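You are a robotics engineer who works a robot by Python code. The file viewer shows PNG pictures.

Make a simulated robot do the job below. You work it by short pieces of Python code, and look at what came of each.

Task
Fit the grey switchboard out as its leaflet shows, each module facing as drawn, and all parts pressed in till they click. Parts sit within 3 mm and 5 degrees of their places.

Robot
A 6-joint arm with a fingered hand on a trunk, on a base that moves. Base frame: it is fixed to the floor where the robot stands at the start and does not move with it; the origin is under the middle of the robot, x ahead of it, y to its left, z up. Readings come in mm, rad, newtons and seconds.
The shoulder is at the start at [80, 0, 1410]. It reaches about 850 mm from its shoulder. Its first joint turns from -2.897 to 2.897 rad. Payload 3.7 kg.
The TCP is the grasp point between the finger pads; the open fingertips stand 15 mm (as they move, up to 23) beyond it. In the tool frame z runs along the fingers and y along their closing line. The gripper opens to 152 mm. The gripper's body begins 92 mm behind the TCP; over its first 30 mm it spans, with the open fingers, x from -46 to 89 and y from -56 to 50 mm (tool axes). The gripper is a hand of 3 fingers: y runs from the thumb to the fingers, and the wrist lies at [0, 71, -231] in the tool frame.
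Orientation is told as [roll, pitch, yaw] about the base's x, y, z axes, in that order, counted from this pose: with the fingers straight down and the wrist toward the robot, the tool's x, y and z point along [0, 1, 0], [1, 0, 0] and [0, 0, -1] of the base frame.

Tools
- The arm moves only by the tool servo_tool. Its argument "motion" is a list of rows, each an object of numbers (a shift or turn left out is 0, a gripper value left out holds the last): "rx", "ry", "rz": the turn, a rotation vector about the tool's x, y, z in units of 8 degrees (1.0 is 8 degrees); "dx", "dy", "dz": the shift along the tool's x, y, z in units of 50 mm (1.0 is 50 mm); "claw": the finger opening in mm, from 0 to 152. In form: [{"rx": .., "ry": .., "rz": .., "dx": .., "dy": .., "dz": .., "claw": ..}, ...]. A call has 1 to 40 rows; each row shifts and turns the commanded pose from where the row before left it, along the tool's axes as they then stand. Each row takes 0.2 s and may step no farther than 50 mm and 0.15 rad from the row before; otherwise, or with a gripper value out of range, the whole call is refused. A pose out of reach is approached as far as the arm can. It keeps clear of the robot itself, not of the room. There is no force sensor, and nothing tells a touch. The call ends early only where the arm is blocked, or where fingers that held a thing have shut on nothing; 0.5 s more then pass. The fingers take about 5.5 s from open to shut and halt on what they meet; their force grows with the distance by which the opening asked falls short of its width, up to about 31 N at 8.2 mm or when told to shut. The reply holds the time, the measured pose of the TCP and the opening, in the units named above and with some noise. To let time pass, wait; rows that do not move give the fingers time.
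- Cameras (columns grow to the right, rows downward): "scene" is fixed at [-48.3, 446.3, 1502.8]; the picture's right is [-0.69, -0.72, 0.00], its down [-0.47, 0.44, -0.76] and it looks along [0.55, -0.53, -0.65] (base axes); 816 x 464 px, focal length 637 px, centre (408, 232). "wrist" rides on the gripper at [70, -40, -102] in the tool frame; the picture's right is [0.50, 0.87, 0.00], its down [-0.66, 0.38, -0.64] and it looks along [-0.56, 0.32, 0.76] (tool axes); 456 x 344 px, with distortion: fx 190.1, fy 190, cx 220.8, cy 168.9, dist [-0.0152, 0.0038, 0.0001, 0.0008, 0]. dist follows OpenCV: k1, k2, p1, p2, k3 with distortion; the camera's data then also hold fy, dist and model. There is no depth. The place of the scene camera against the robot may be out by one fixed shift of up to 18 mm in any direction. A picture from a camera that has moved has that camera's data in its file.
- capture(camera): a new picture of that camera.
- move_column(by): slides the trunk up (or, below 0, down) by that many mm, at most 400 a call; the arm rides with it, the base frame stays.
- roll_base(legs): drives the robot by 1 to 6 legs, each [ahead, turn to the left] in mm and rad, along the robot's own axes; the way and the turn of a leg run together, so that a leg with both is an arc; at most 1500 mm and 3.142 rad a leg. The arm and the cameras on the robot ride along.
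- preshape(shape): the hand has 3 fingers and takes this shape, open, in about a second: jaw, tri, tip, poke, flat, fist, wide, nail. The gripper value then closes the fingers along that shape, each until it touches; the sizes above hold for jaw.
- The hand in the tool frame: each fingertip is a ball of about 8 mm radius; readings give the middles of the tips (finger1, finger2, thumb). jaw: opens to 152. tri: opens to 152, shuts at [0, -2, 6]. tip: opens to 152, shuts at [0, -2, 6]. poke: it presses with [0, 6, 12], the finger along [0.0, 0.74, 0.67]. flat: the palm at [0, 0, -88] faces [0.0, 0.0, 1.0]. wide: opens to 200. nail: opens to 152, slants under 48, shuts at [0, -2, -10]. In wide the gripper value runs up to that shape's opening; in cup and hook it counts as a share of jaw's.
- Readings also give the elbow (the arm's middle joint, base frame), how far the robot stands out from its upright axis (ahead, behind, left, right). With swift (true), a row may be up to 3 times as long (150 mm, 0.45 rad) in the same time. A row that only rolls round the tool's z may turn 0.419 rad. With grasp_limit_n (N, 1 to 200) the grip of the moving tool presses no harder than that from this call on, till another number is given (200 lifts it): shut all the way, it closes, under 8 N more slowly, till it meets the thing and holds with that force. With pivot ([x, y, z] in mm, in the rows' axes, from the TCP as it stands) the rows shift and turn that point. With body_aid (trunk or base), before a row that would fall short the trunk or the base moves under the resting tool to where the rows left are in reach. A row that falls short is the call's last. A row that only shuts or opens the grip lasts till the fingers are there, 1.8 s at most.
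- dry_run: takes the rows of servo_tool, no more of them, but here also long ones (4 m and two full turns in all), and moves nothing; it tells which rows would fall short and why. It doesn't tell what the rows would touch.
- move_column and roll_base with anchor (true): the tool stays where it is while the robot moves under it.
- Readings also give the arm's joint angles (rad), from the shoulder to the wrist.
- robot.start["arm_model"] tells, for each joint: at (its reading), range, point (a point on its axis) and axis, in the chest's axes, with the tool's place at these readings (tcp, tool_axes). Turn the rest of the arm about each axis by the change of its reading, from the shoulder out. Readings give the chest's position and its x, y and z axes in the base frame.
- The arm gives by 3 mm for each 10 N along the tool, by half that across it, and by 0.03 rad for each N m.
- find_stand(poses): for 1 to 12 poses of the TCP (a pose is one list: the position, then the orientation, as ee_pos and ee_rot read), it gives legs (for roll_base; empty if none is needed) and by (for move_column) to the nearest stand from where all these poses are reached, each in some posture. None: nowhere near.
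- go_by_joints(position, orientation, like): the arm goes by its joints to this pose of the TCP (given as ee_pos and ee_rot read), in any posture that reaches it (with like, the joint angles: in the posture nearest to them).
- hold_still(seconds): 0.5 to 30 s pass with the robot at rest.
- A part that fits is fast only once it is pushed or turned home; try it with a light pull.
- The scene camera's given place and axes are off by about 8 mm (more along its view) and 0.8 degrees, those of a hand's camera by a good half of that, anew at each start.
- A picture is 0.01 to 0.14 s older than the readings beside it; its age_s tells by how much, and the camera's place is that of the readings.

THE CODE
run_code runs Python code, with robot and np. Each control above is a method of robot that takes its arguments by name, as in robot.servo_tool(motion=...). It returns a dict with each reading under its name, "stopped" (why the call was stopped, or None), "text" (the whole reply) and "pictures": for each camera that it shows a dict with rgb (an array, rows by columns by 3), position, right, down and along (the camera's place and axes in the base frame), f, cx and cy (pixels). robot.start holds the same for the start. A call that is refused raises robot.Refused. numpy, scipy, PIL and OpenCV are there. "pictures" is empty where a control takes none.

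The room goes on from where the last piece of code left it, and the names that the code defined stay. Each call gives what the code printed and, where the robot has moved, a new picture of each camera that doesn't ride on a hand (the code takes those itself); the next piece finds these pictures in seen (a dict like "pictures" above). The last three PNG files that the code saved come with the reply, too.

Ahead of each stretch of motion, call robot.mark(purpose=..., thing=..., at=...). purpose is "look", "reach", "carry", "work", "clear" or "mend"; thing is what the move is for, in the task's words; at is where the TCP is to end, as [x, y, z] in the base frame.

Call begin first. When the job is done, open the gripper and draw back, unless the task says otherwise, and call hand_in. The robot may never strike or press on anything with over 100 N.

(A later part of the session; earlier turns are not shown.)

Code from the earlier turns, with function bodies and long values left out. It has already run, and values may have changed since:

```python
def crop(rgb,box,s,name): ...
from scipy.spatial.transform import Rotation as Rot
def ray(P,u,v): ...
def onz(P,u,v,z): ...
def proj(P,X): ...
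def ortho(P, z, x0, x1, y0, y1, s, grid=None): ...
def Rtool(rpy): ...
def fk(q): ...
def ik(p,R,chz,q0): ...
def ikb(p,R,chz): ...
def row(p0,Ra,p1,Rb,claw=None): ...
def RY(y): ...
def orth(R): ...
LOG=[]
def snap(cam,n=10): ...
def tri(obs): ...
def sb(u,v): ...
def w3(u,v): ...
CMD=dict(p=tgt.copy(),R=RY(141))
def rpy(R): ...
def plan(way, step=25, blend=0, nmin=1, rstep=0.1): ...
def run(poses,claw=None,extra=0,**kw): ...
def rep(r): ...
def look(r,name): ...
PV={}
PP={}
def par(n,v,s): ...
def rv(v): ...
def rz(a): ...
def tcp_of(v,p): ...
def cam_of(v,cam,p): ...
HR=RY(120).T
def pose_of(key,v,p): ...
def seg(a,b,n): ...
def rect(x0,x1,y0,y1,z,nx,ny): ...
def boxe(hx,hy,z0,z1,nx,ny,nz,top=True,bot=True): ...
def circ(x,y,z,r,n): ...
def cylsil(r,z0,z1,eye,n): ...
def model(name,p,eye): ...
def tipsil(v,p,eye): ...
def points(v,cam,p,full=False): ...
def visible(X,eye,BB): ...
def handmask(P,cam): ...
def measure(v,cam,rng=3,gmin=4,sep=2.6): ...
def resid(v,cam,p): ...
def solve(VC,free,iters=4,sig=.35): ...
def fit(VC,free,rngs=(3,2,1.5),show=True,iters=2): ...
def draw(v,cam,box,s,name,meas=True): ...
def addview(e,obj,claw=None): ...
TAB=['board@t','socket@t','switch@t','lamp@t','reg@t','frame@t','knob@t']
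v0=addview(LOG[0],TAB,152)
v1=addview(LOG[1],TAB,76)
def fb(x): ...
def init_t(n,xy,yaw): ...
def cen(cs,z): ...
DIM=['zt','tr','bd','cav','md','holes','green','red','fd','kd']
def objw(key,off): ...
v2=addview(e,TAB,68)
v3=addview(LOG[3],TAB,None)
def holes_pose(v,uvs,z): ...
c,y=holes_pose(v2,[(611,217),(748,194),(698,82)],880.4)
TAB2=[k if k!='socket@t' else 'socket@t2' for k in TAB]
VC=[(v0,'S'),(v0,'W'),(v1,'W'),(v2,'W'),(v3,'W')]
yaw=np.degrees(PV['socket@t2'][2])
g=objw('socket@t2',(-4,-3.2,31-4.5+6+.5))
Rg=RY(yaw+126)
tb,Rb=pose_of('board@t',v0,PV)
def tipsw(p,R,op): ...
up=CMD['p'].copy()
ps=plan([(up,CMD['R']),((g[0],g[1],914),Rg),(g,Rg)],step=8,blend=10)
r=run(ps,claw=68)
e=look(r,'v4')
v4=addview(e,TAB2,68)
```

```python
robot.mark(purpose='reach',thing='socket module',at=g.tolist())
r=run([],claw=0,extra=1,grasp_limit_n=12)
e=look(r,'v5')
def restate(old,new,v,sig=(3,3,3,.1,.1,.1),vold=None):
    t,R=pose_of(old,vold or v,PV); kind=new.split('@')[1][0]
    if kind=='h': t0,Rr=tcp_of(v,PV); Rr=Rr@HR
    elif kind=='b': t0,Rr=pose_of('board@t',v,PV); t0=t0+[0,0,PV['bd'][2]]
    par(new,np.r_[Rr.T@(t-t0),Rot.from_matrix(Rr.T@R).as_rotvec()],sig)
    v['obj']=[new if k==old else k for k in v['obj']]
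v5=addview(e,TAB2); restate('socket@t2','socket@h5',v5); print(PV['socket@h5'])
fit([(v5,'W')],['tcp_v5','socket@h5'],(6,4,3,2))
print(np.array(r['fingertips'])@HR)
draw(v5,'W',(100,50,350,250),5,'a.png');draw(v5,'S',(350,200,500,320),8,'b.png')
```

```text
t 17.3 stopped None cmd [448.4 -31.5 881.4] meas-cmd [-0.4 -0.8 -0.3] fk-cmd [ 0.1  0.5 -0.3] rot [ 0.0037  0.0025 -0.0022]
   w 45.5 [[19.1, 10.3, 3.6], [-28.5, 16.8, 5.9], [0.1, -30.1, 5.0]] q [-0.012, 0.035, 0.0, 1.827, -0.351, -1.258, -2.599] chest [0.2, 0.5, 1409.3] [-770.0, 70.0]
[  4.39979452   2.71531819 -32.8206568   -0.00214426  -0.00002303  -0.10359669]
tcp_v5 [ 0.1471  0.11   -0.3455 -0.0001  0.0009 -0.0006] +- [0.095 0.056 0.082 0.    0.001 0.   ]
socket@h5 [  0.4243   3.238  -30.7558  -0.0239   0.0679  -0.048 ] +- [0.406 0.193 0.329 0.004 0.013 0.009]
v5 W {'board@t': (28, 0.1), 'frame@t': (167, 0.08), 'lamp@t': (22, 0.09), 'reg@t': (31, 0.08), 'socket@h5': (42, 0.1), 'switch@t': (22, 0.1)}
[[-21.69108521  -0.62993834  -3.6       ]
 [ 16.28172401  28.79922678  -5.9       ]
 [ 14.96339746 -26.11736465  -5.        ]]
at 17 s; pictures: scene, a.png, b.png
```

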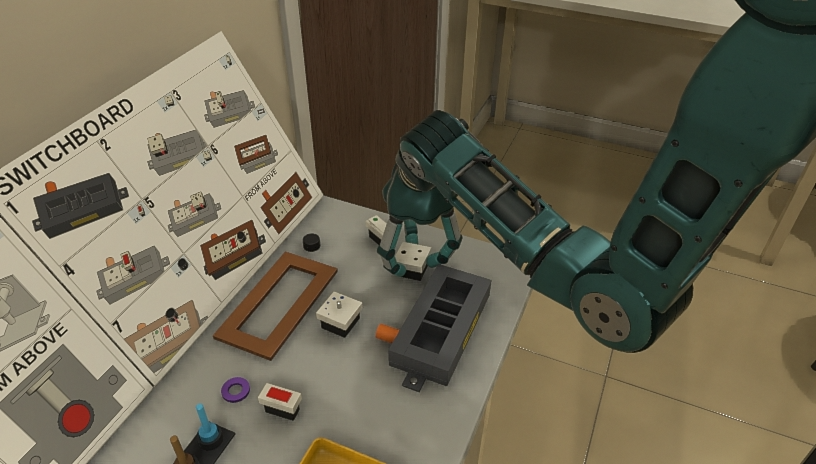

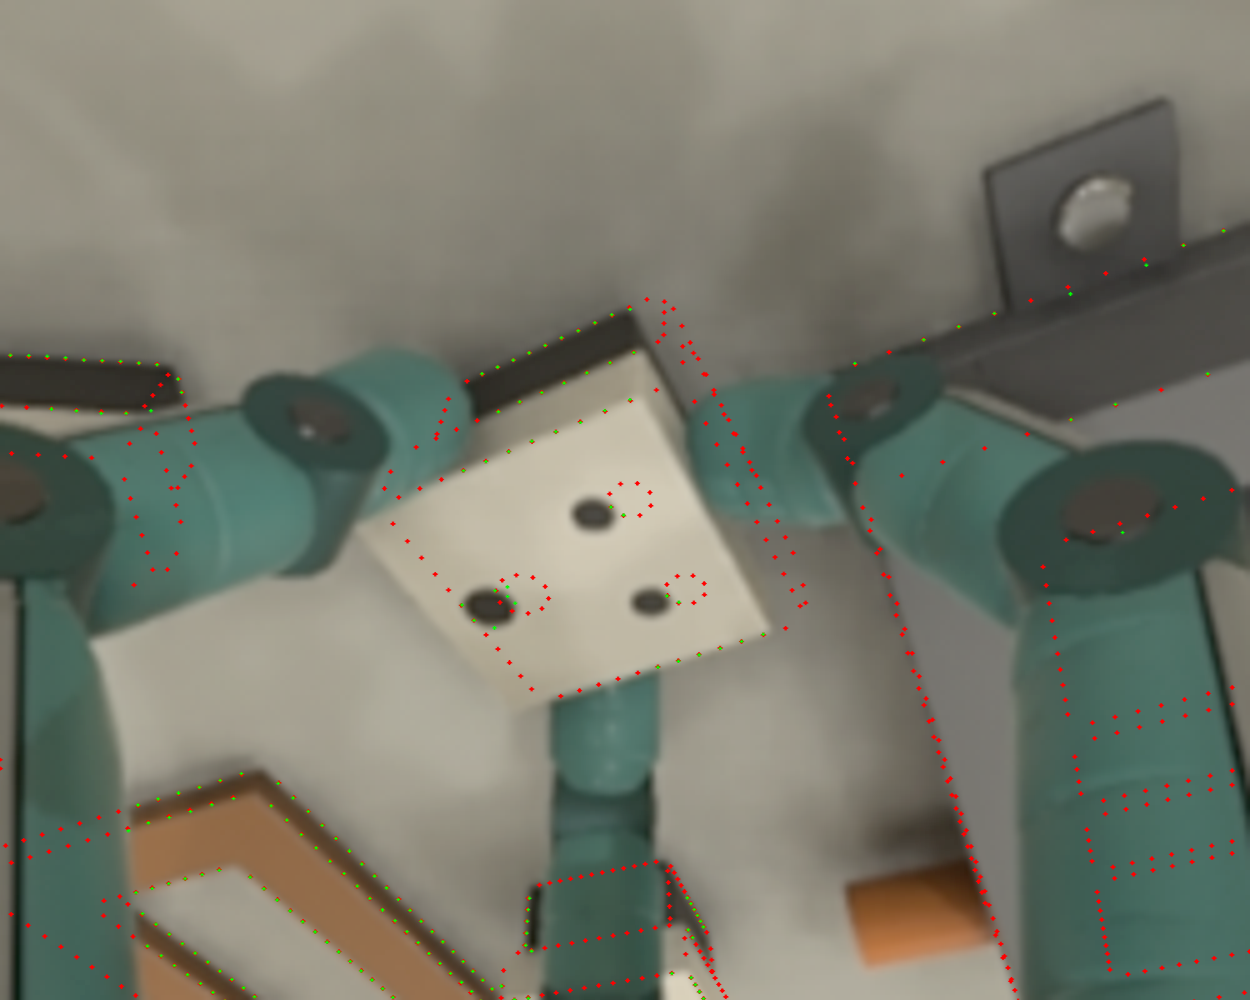

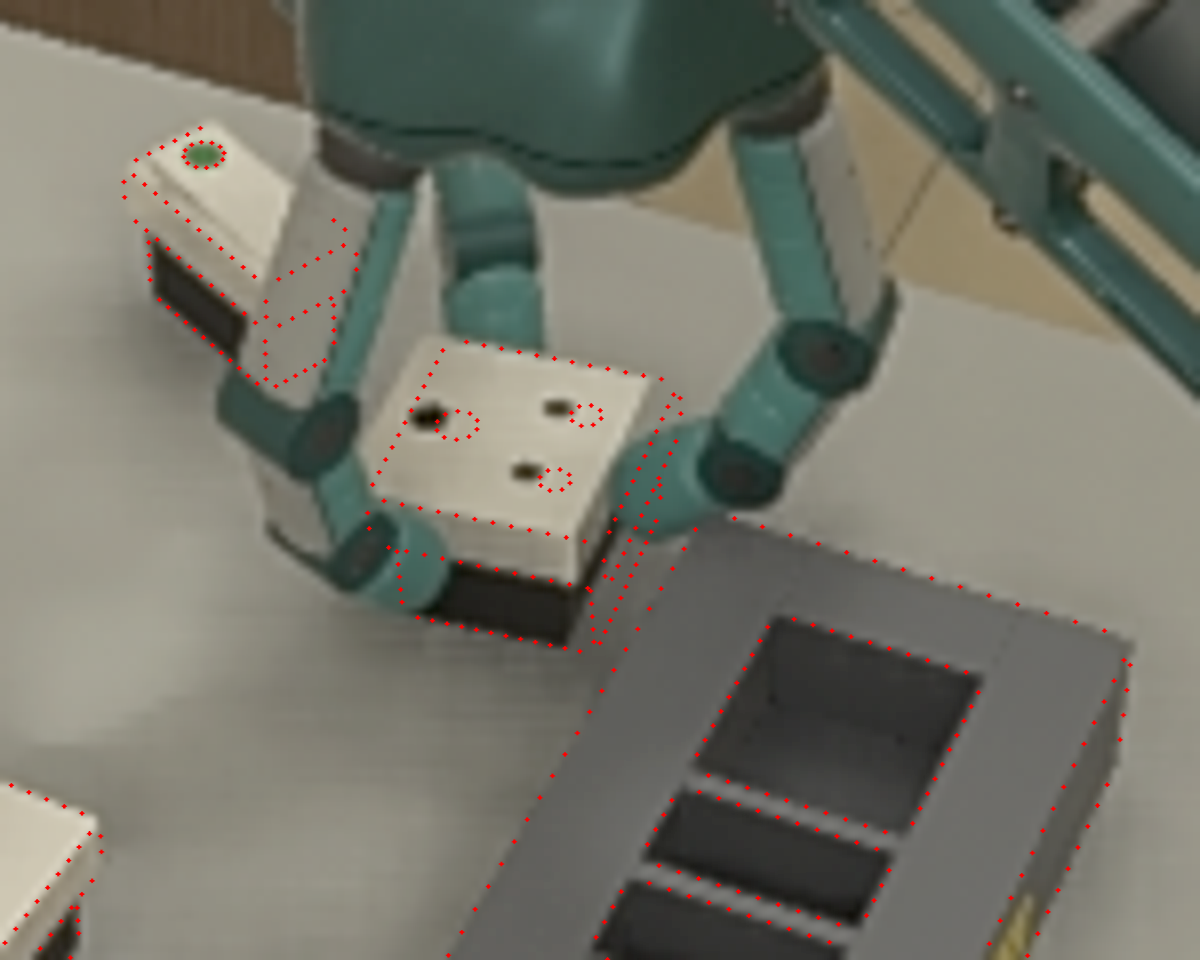

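```python
def score(VC,key):
    s=0
    for v,cam in VC:
        measure(v,cam,1.5); M=v['m'+cam]
        if len(M['i']):
            r0=resid(v,cam,PV); k=M['N']==key; s+=(M['w'][k]/(1+(r0[k]/.4)**2)).sum()
    return s
def multi(VC,key,starts):
    base=PV[key].copy(); best=None
    keep=[(v,v['obj']) for v,_ in VC]
    for v,_ in VC: v['obj']=[k for k in v['obj'] if k==key or k=='board@t' or '@b' in k]
    for s in starts:
        PV[key]=base.copy(); PV[key][:len(s)]+=s
        fit(VC,[key],(3,2),show=False); sc=score(VC,key)
        if best is None or sc>best[0]: best=(sc,PV[key].copy())
    for v,o in keep[::-1]: v['obj']=o
    PV[key]=best[1]; PP[key]=best[1].copy(); print('score',best[0])
PV['socket@h5']=np.array([6,3,-31,0,0,-.05])
multi([(v5,'W'),(v5,'S')],'socket@h5',[(0,0),(2,0),(-2,0)])
fit([(v5,'W'),(v5,'S')],['tcp_v5','scr_v5','socket@h5'],(2,1.5))
draw(v5,'W',(100,50,350,250),5,'a.png');draw(v5,'S',(350,200,500,320),8,'b.png')
```

```text
score 136.21791099147475
tcp_v5 [ 0.0951  0.1159 -0.3818  0.      0.0007 -0.0008] +- [0.075 0.054 0.075 0.    0.001 0.   ]
scr_v5 [-0.  0.  0.] +- [0. 0. 0.]
socket@h5 [  5.9877   2.8925 -30.8579  -0.0243   0.0619  -0.0502] +- [0.115 0.112 0.105 0.003 0.004 0.003]
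v5 W {'board@t': (28, 0.09), 'frame@t': (167, 0.08), 'lamp@t': (25, 0.1), 'reg@t': (31, 0.08), 'socket@h5': (82, 0.08), 'switch@t': (22, 0.1)}
v5 S {'board@t': (264, 0.07), 'frame@t': (228, 0.06), 'knob@t': (28, 0.1), 'lamp@t': (109, 0.09), 'reg@t': (108, 0.04), 'socket@h5': (89, 0.15), 'switch@t': (57, 0.13)}
at 17 s; pictures: a.png, b.png
```

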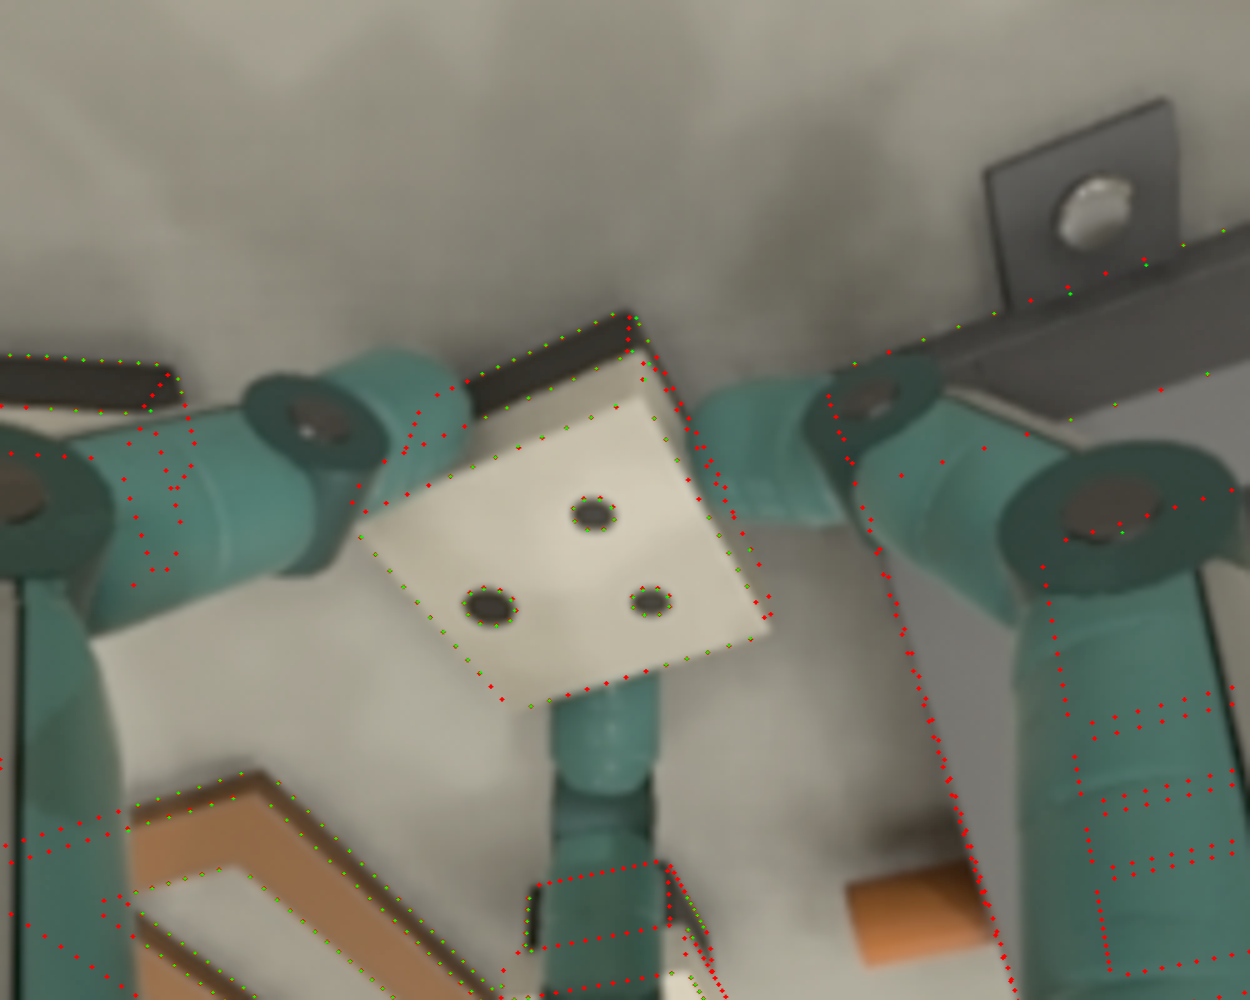

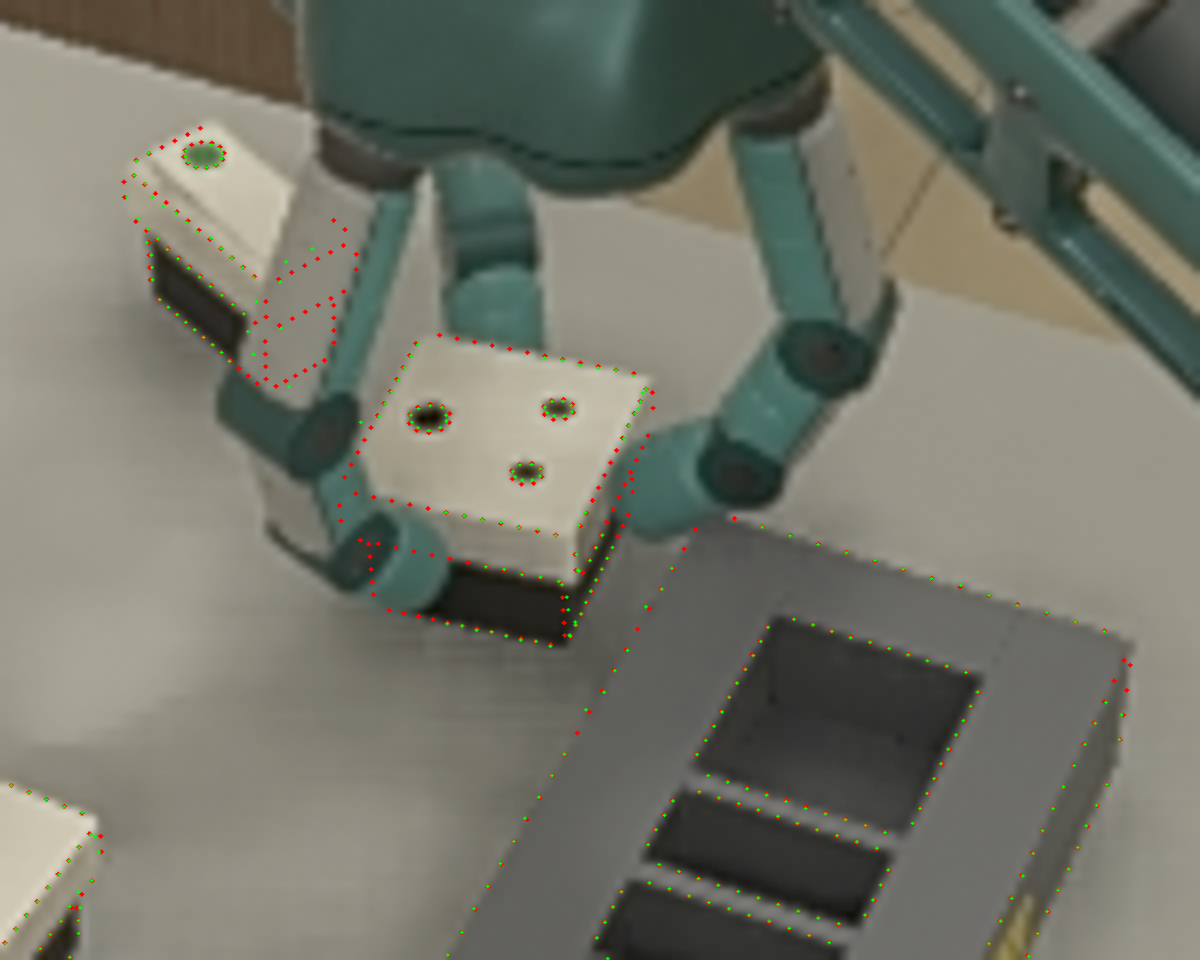

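```python
def tcp_for(key,loc,rot=(0,0,0)):
    tb,Rb=pose_of('board@t',v0,PV); t=tb+Rb@(np.array(loc,float)+[0,0,PV['bd'][2]]); Ro=Rb@rv(rot)
    a=PV[key]; Rh=Ro@rv(a[3:]).T; return t-Rh@a[:3], Rh@HR.T
def inboard(key,v):
    t,R=pose_of(key,v,PV); tb,Rb=pose_of('board@t',v,PV)
    return Rb.T@(t-tb)-[0,0,PV['bd'][2]], Rot.from_matrix(Rb.T@R).as_rotvec()
def dry(ps):
    rows=[];p,R=CMD['p'],CMD['R']
    for pp,RR in ps: rows.append(row(p,R,pp,RR)); p,R=np.array(pp,float),RR
    t=robot.dry_run(motion=rows)['text']; print(t.split('\n')[0]); return 'fall short: row' not in t
p1,R1=tcp_for('socket@h5',(0,45,4))
ps=plan([(CMD['p']+[0,0,48],CMD['R']),(p1+[0,0,14],R1),(p1,R1)],step=18,blend=12)
print([p.round() for p,_ in ps])
if dry(ps):
    robot.mark(purpose='carry',thing='socket module',at=(p1-[0,0,18]).tolist())
    r=run(ps)
    e=look(r,'v6'); v6=addview(e,v5['obj']); restate('socket@h5','socket@h6',v6)
    VC6=[(v6,'W'),(v6,'S')]
    fit(VC6,['tcp_v6','scr_v6','socket@h6'],(3,2,1.5)); print(inboard('socket@h6',v6))
    draw(v6,'W',(100,0,350,250),4,'a.png');draw(v6,'S',(360,260,510,400),8,'b.png')
```

```text
[array([448., -31., 890.]), array([448., -31., 907.]), array([448., -31., 922.]), array([440., -25., 929.]), array([426., -16., 929.]), array([412.,  -6., 929.]), array([399.,   4., 929.]), array([385.,  13., 929.]), array([371.,  23., 929.]), array([358.,  33., 929.]), array([344.,  42., 928.]), array([330.,  52., 928.]), array([321.,  58., 922.]), array([321.,  58., 914.])]
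every row is in reach
t 20.6 stopped None cmd [321.   58.2 914.1] meas-cmd [-0.4  1.6 -0.6] fk-cmd [-0.6  1.4 -1. ] rot [ 0.0041  0.0015 -0.0016]
   w 44.9 [[19.2, 10.7, 5.7], [-28.5, 16.8, 5.9], [0.1, -30.1, 5.0]] q [-0.473, -0.283, 0.0, 2.255, -0.578, -1.539, -2.159] chest [0.5, 0.5, 1409.3] [-770.0, 70.0]
tcp_v6 [ 0.2066  0.6265  0.3569  0.0007  0.0003 -0.0019] +- [0.052 0.046 0.114 0.001 0.001 0.   ]
scr_v6 [ 0.     -0.     -0.0001] +- [0. 0. 0.]
socket@h6 [  6.7603   3.353  -31.1293  -0.0168   0.0337  -0.0479] +- [0.153 0.173 0.11  0.004 0.005 0.004]
v6 W {'board@t': (136, 0.07), 'frame@t': (46, 0.08), 'lamp@t': (64, 0.16), 'reg@t': (22, 0.13), 'socket@h6': (76, 0.14)}
v6 S {'board@t': (98, 0.11), 'frame@t': (228, 0.06), 'knob@t': (28, 0.1), 'lamp@t': (109, 0.09), 'reg@t': (109, 0.04), 'socket@h6': (49, 0.1), 'switch@t': (80, 0.1)}
(array([ 1.27707523, 46.9096682 ,  3.71258871]), array([ 0.010753  , -0.0278855 , -0.00123012]))
at 21 s; pictures: scene, a.png, b.png
```

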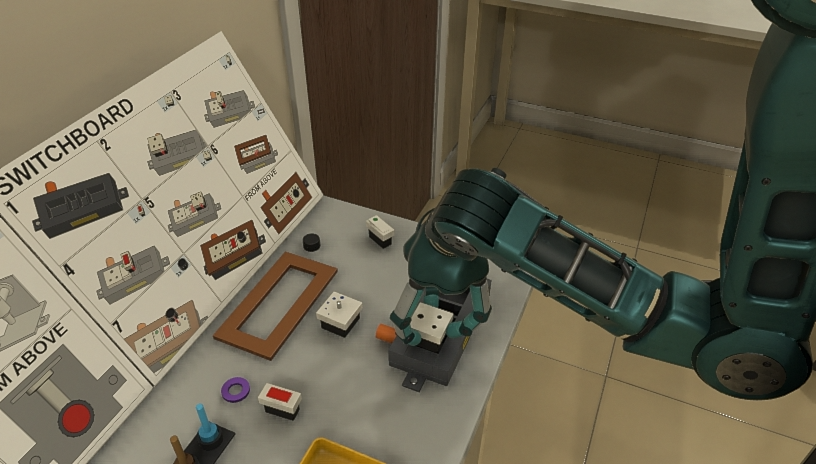

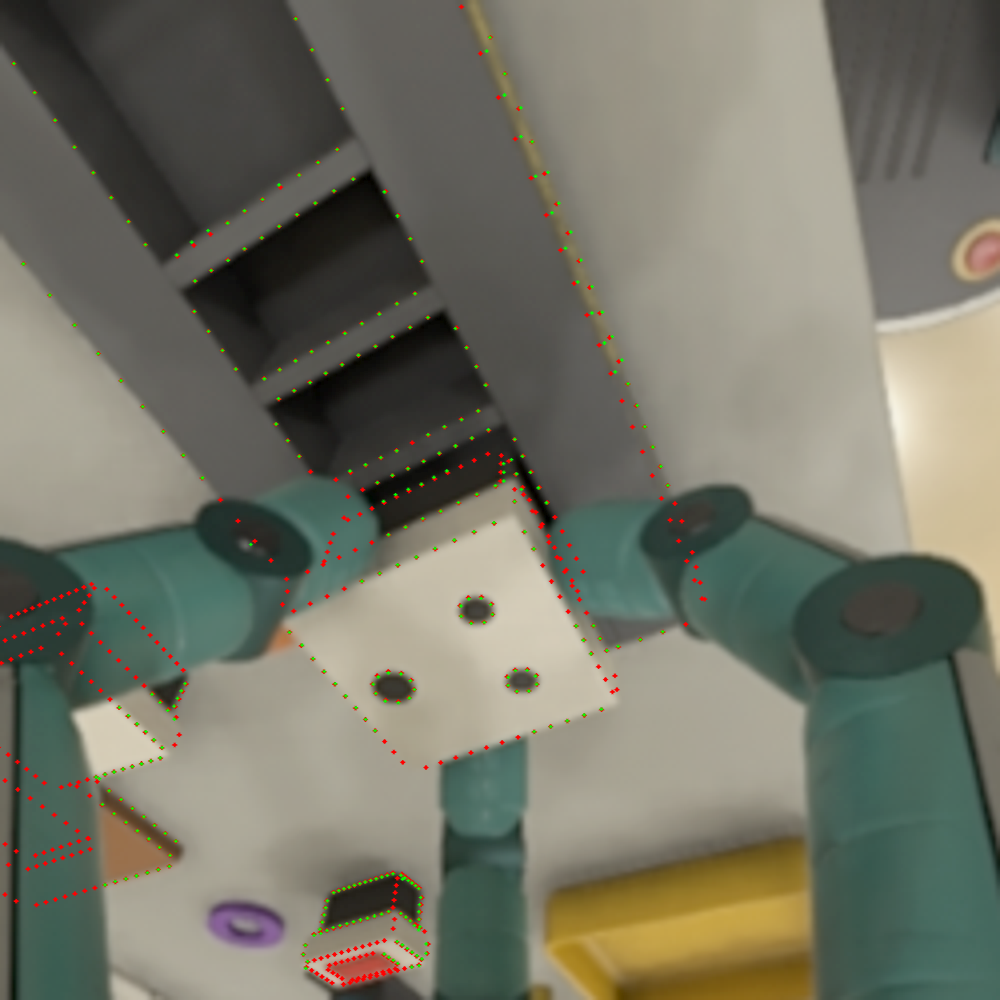

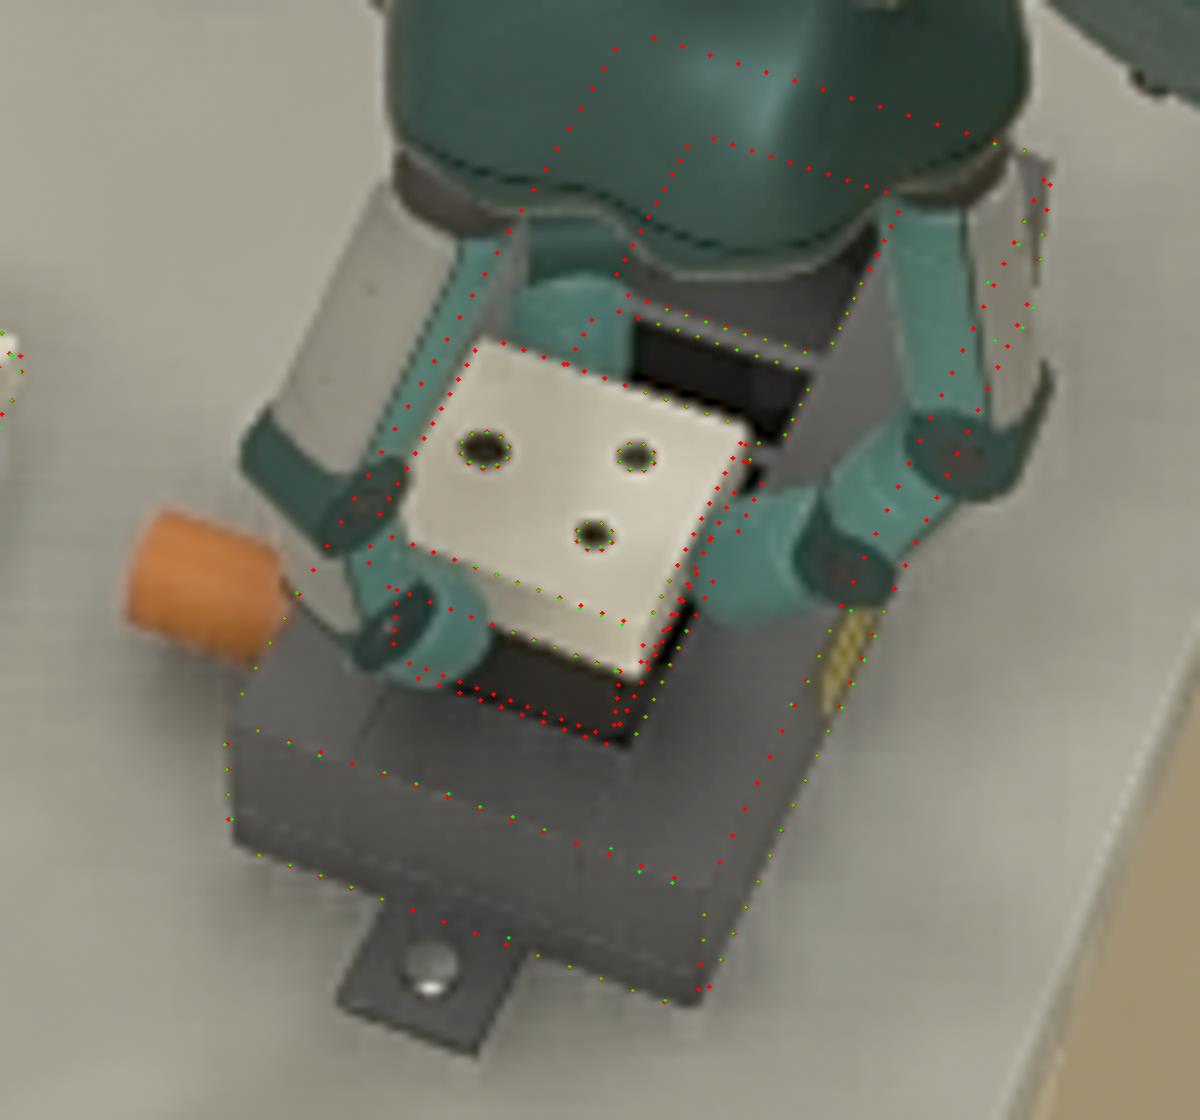

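```python
def corr(key,v,loc,rot=(0,0,0)):
    p1,R1=tcp_for(key,loc,rot); t,R=tcp_of(v,PV)
    return p1+(v['cp']-t), v['cR']@R.T@R1
NV=[7]
def see(r,prev,key=None,kind='h',claw=None,rngs=(3,2,1.5),starts=None,init=None,pics=True,cams='WS'):
    n=f'v{NV[0]}'; NV[0]+=1
    v=addview(look(r,n),prev['obj'],claw); VCx=[(v,c) for c in cams]; free=['tcp_'+n,'scr_'+n]; new=None
    if key:
        new=key.split('@')[0]+'@'+kind+n[1:]; restate(key,new,v,vold=(prev if kind=='b' else None)); free.append(new)
        if init is not None: PV[new]=np.array(init,float); PP[new]=PV[new].copy()
        if starts:
            o=v['obj']; v['obj']=[k for k in o if k!=new]; fit([(v,'W')],['tcp_'+n],(3,2),show=False); v['obj']=o
            multi(VCx,new,starts)
    fit(VCx,free,rngs); t,R=tcp_of(v,PV); print('true-cmd',(t-v['cp']).round(2),Rot.from_matrix(R@v['cR'].T).as_rotvec().round(4))
    if key: print('in board',*[a.round(3) for a in inboard(new,v)])
    if pics: pic(v)
    return v,new
def pic(v):
    t,R=tcp_of(v,PV); u,w=proj(cam_of(v,'S',PV),t-[0,0,15])[0].astype(int)
    draw(v,'W',(70,0,380,280),4,'a.png');draw(v,'S',(u-75,w-60,u+75,w+65),8,'b.png')
p1,R1=corr('socket@h6',v6,(0,45,1.2))
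r=run(plan([(p1,R1)],nmin=2))
v,key=see(r,v6,'socket@h6')
```

```text
t 21.5 stopped None cmd [321.3  56.6 911.9] meas-cmd [-1.1  1.  -0.6] fk-cmd [-1.2  1.4 -0.5] rot [ 0.0026  0.0025 -0.005 ]
   w 44.6 [[19.2, 10.7, 5.7], [-28.5, 16.8, 5.9], [0.1, -30.1, 5.0]] q [-0.476, -0.267, 0.0, 2.239, -0.586, -1.562, -2.176] chest [0.3, 0.5, 1409.3] [-770.0, 70.0]
tcp_v7 [-0.0209  0.1935  0.3562  0.0001  0.0006 -0.0014] +- [0.058 0.049 0.128 0.001 0.001 0.   ]
scr_v7 [ 0. -0. -0.] +- [0. 0. 0.]
socket@h7 [  6.8812   3.3554 -31.25    -0.0082   0.0306  -0.0445] +- [0.166 0.186 0.117 0.005 0.005 0.004]
v7 W {'board@t': (111, 0.07), 'frame@t': (44, 0.1), 'lamp@t': (64, 0.15), 'reg@t': (26, 0.12), 'socket@h7': (70, 0.11)}
v7 S {'board@t': (84, 0.14), 'frame@t': (228, 0.06), 'knob@t': (28, 0.1), 'lamp@t': (109, 0.09), 'reg@t': (109, 0.04), 'socket@h7': (51, 0.15), 'switch@t': (80, 0.1)}
true-cmd [-0.65  0.87  0.07] [ 0.0015  0.0018 -0.0039]
in board [-0.658 44.685  1.23 ] [ 0.008 -0.002  0.003]
at 21 s; pictures: scene, a.png, b.png
```

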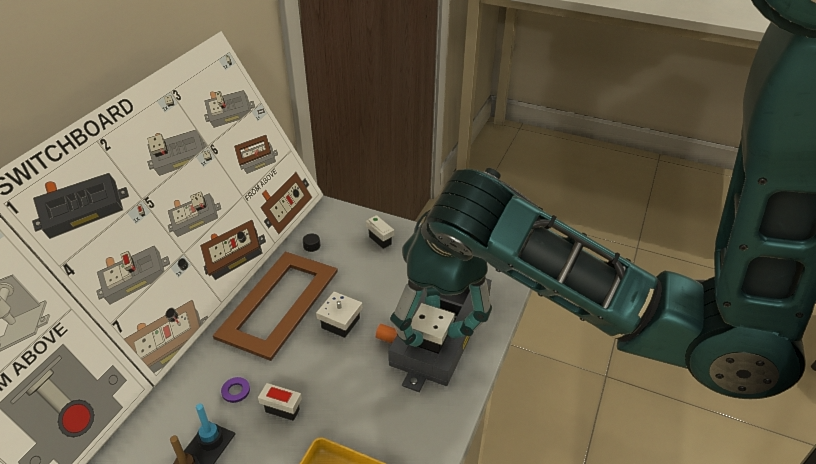

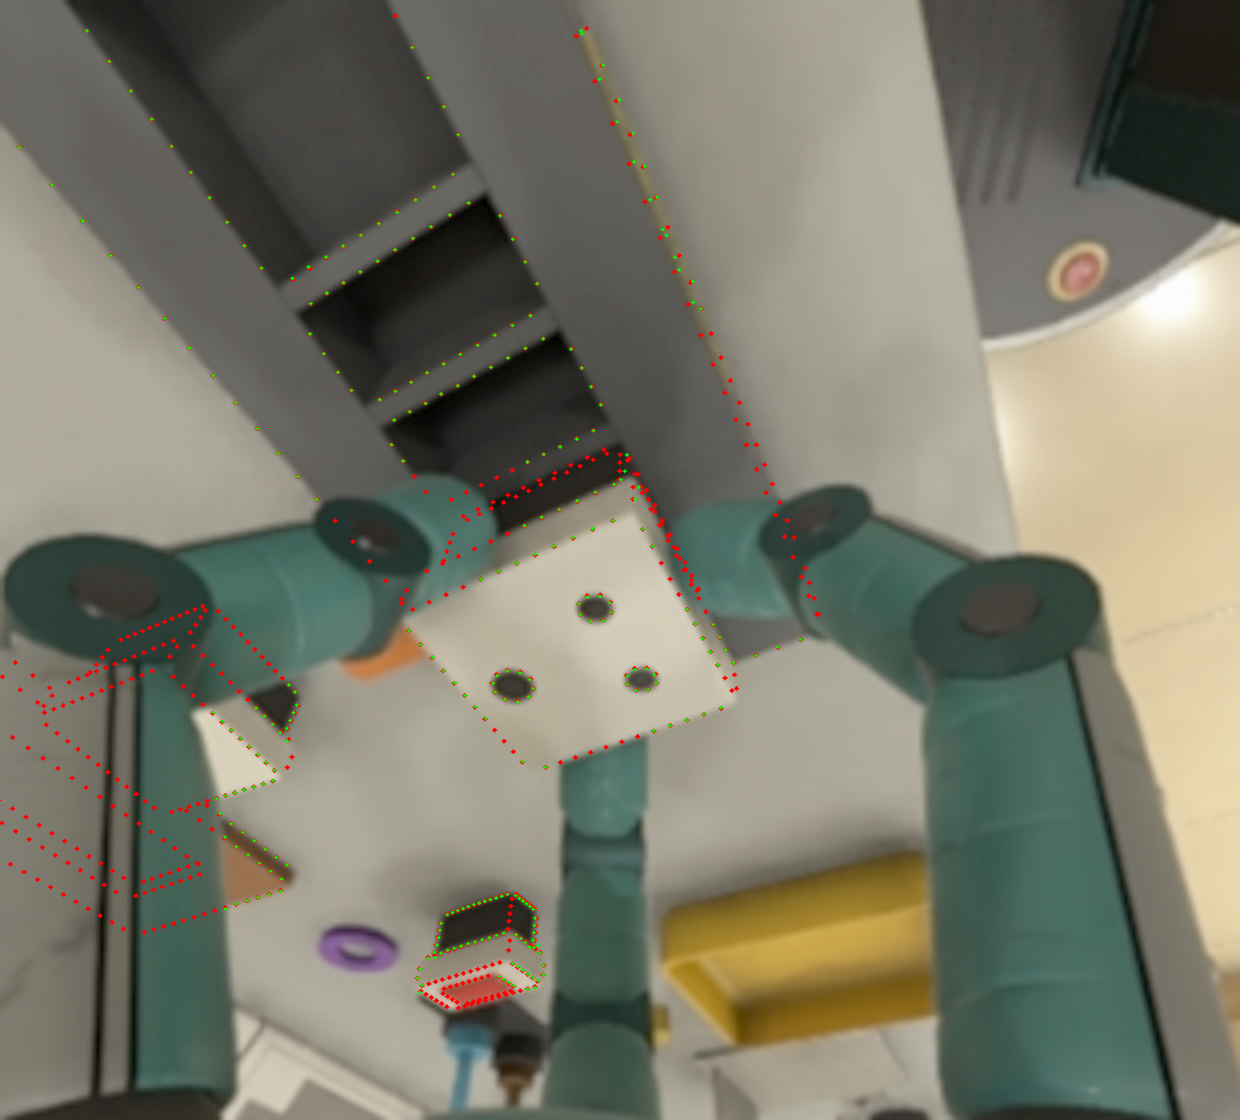

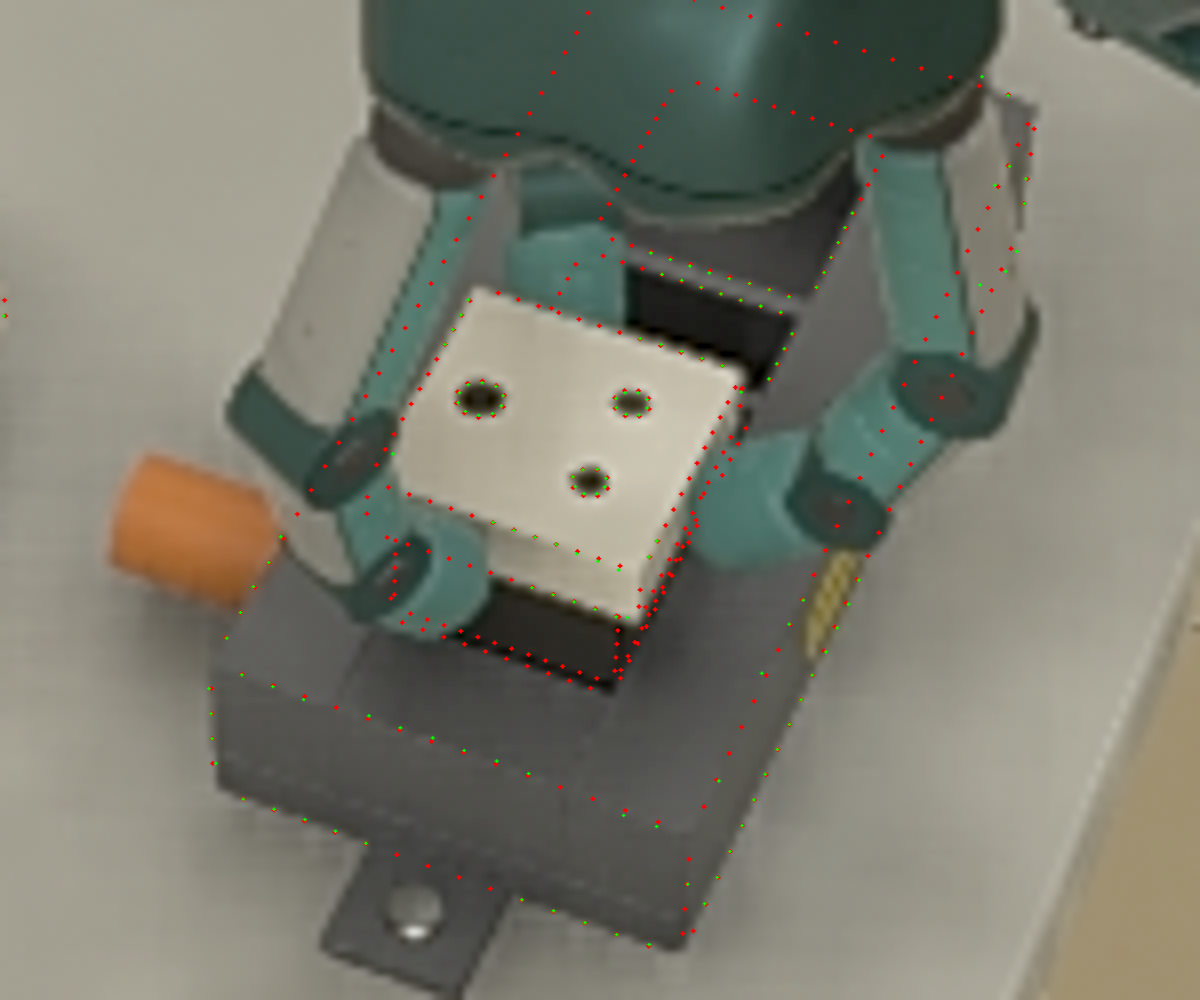

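```python
ps=[corr(key,v,(0,45,z)) for z in (.8,-.5,-2,-4)]
r=run(ps)
h0=PV[key].copy()
v,key=see(r,v,key)
pos,rot=inboard(key,v)
if pos[2]<-3 and np.abs(rot).max()<.04:
    r=run([corr(key,v,(0,45,z)) for z in (-6.5,-9.5,-12.5,-14.5)])
    v,key=see(r,v,key)
```

```text
t 22.8 stopped None cmd [321.7  57.4 906.7] meas-cmd [-0.4  1.3 -0.6] fk-cmd [-0.9  0.6  0.2] rot [-0.0033  0.0025 -0.0041]
   w 44.6 [[19.2, 10.7, 5.7], [-28.5, 16.8, 5.9], [0.1, -30.1, 5.0]] q [-0.49, -0.264, 0.0, 2.217, -0.604, -1.557, -2.162] chest [0.3, 0.5, 1409.3] [-770.0, 70.0]
tcp_v8 [ 0.1251  0.2943  0.858  -0.0006  0.0007  0.0003] +- [0.056 0.047 0.121 0.001 0.001 0.   ]
scr_v8 [ 0.     -0.     -0.0001] +- [0. 0. 0.]
socket@h8 [  7.0171   3.2916 -31.3577  -0.0097   0.0214  -0.0472] +- [0.181 0.211 0.122 0.005 0.005 0.004]
v8 W {'board@t': (106, 0.06), 'frame@t': (43, 0.1), 'lamp@t': (65, 0.15), 'reg@t': (27, 0.13), 'socket@h8': (68, 0.11)}
v8 S {'board@t': (86, 0.11), 'frame@t': (228, 0.06), 'knob@t': (28, 0.1), 'lamp@t': (109, 0.09), 'reg@t': (109, 0.05), 'socket@h8': (44, 0.14), 'switch@t': (80, 0.1)}
true-cmd [-0.25  0.81  0.77] [-0.0031  0.0023 -0.0014]
in board [ 0.4   44.633 -3.437] [-0.005 -0.007 -0.   ]
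t 24.1 stopped None cmd [321.5  57.5 895.7] meas-cmd [-0.1 -0.1  1.8] fk-cmd [0.  0.3 2.3] rot [ 0.0032 -0.0058 -0.0002]
   w 43.8 [[19.2, 10.7, 5.7], [-28.5, 16.8, 5.9], [0.1, -30.1, 5.0]] q [-0.478, -0.271, 0.0, 2.189, -0.592, -1.52, -2.149] chest [-1.1, -0.2, 1409.2] [-770.0, 70.0]
tcp_v9 [-0.3534  0.148   1.0857  0.0011 -0.0001 -0.    ] +- [0.054 0.05  0.118 0.001 0.001 0.   ]
scr_v9 [ 0.0001 -0.     -0.0001] +- [0. 0. 0.]
socket@h9 [  7.2267   3.589  -30.8126   0.0045   0.0151  -0.045 ] +- [0.148 0.228 0.114 0.006 0.005 0.003]
v9 W {'board@t': (117, 0.1), 'frame@t': (39, 0.14), 'lamp@t': (62, 0.15), 'reg@t': (26, 0.17), 'socket@h9': (60, 0.09)}
v9 S {'board@t': (87, 0.09), 'frame@t': (228, 0.06), 'knob@t': (28, 0.09), 'lamp@t': (109, 0.09), 'reg@t': (109, 0.04), 'socket@h9': (49, 0.12), 'switch@t': (80, 0.11)}
true-cmd [-0.36  0.22  2.22] [ 0.0025 -0.0032 -0.0001]
in board [  0.069  44.901 -12.426] [ 0.017 -0.013  0.004]
at 24 s; pictures: scene, a.png, b.png
```

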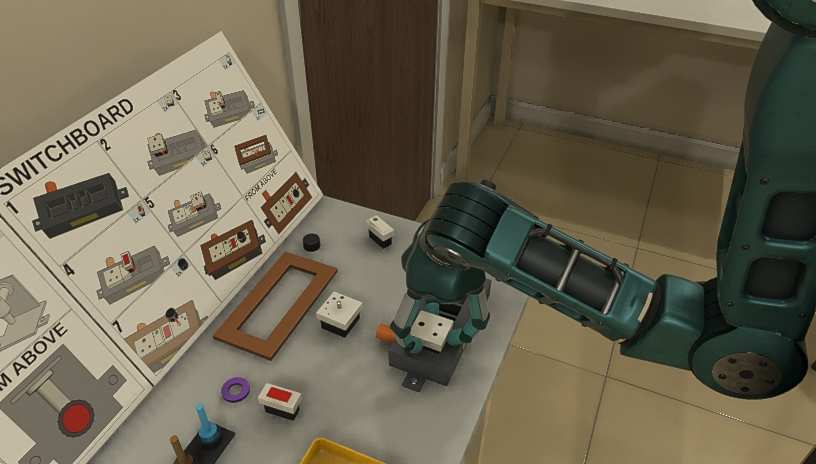

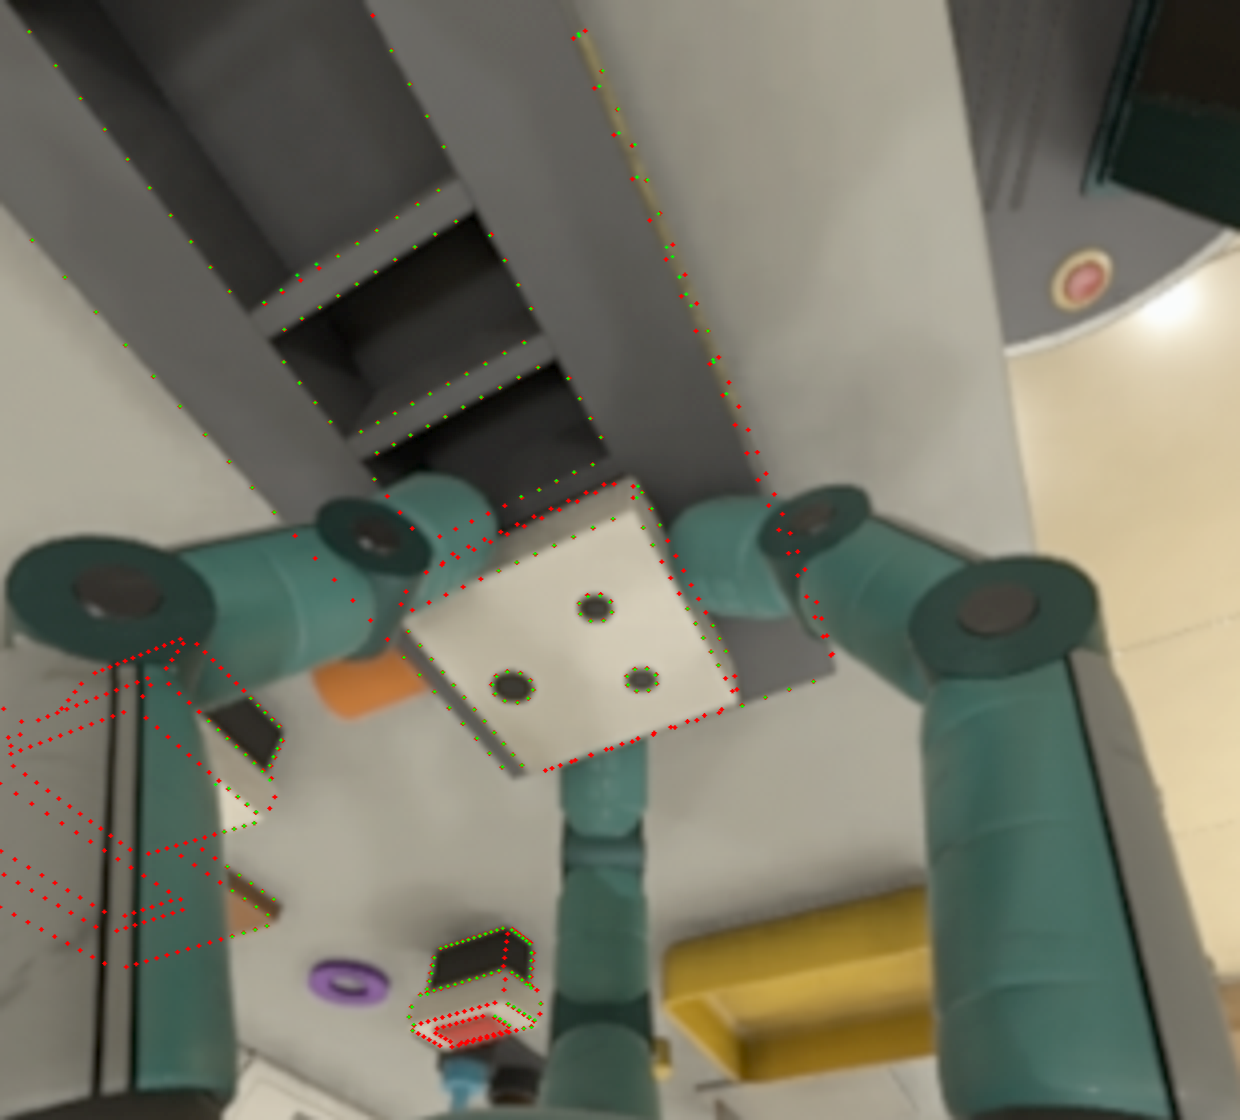

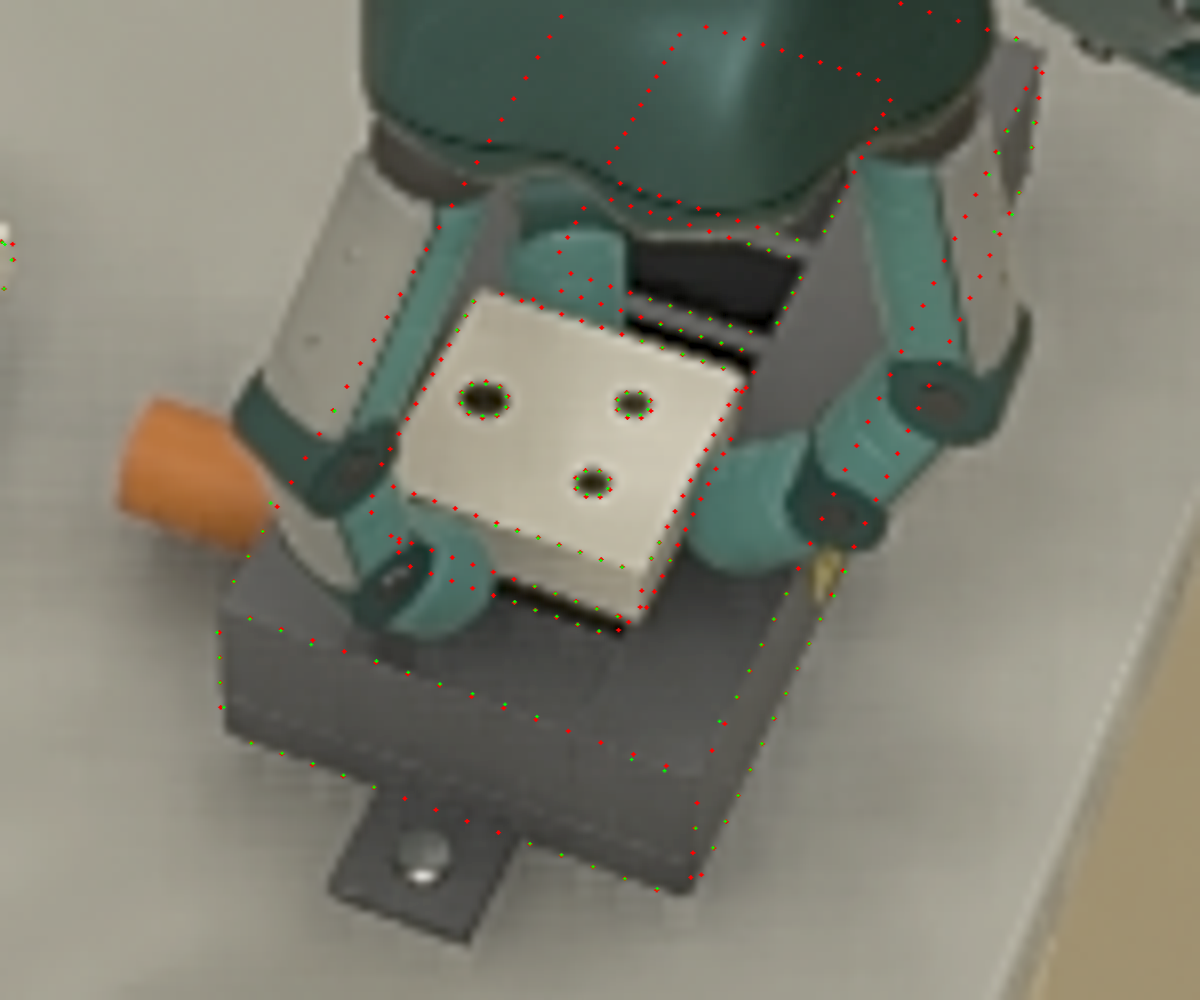

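```python
def bw(loc):
    tb,Rb=pose_of('board@t',v0,PV); return tb+Rb@(np.array(loc,float)+[0,0,PV['bd'][2]])
RB=RY(np.degrees(PV['board@t'][2])+120)
robot.mark(purpose='work',thing='socket module',at=bw((0,45,26)).tolist())
r=run([],claw=66,extra=1)
ps=plan([(CMD['p']+[0,0,25],CMD['R']),(bw((0,45,40)),RB)],step=9,blend=3)
r=run(ps,claw=[66]*(len(ps)-2)+[14]*2,extra=1)
v,key=see(r,v,key,kind='b',starts=[(0,0,0),(0,0,2),(0,0,-2)])
```

```text
t 25.6 stopped None cmd [321.5  57.5 895.7] meas-cmd [-0.7  1.   0.8] fk-cmd [-0.5  0.6  1.3] rot [ 0.0052 -0.0011 -0.0013]
   w 69.9 [[39.0, 22.9, 6.2], [-38.5, 22.3, 6.3], [0.1, -40.0, 5.0]] q [-0.476, -0.272, 0.0, 2.187, -0.588, -1.518, -2.147] chest [-0.8, -0.2, 1409.2] [-770.0, 70.0]
t 26.1 stopped stopped in row 1: the held thing left the tool; the commanded pose is now the measured one cmd [326.6  64.9 919.8] meas-cmd [ -5.9  -7.4 -21.7] fk-cmd [ -5.4  -7.2 -21.6] rot [ 0.0213 -0.0201  0.0463]
   w 67.2 [[36.1, 21.5, 6.0], [-35.4, 21.0, 6.0], [-0.7, -41.9, 5.6]] q [-0.478, -0.269, 0.0, 2.189, -0.592, -1.525, -2.152] chest [0.7, 0.0, 1409.8] [-770.0, 70.0]
score 80.88629989800333
tcp_v10 [ 4.1279  3.0454 -4.267  -0.0128  0.0001  0.0036] +- [0.143 0.114 0.236 0.001 0.001 0.001]
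scr_v10 [ 0.0001 -0.     -0.0001] +- [0. 0. 0.]
socket@b10 [ -0.3911  44.988  -11.97     0.012   -0.0139  -0.0049] +- [0.24  0.311 0.143 0.008 0.008 0.005]
v10 W {'board@t': (23, 0.45), 'frame@t': (36, 0.63), 'lamp@t': (32, 0.42), 'reg@t': (16, 0.49), 'socket@b10': (15, 0.17)}
v10 S {'board@t': (87, 0.08), 'frame@t': (228, 0.06), 'knob@t': (28, 0.1), 'lamp@t': (109, 0.09), 'reg@t': (108, 0.04), 'socket@b10': (79, 0.09), 'switch@t': (80, 0.11)}
true-cmd [  1.05  -0.97 -16.16] [-0.0003 -0.0116  0.0321]
in board [ -0.391  44.988 -11.97 ] [ 0.012 -0.014 -0.005]
at 26 s; pictures: scene, a.png, b.png
```

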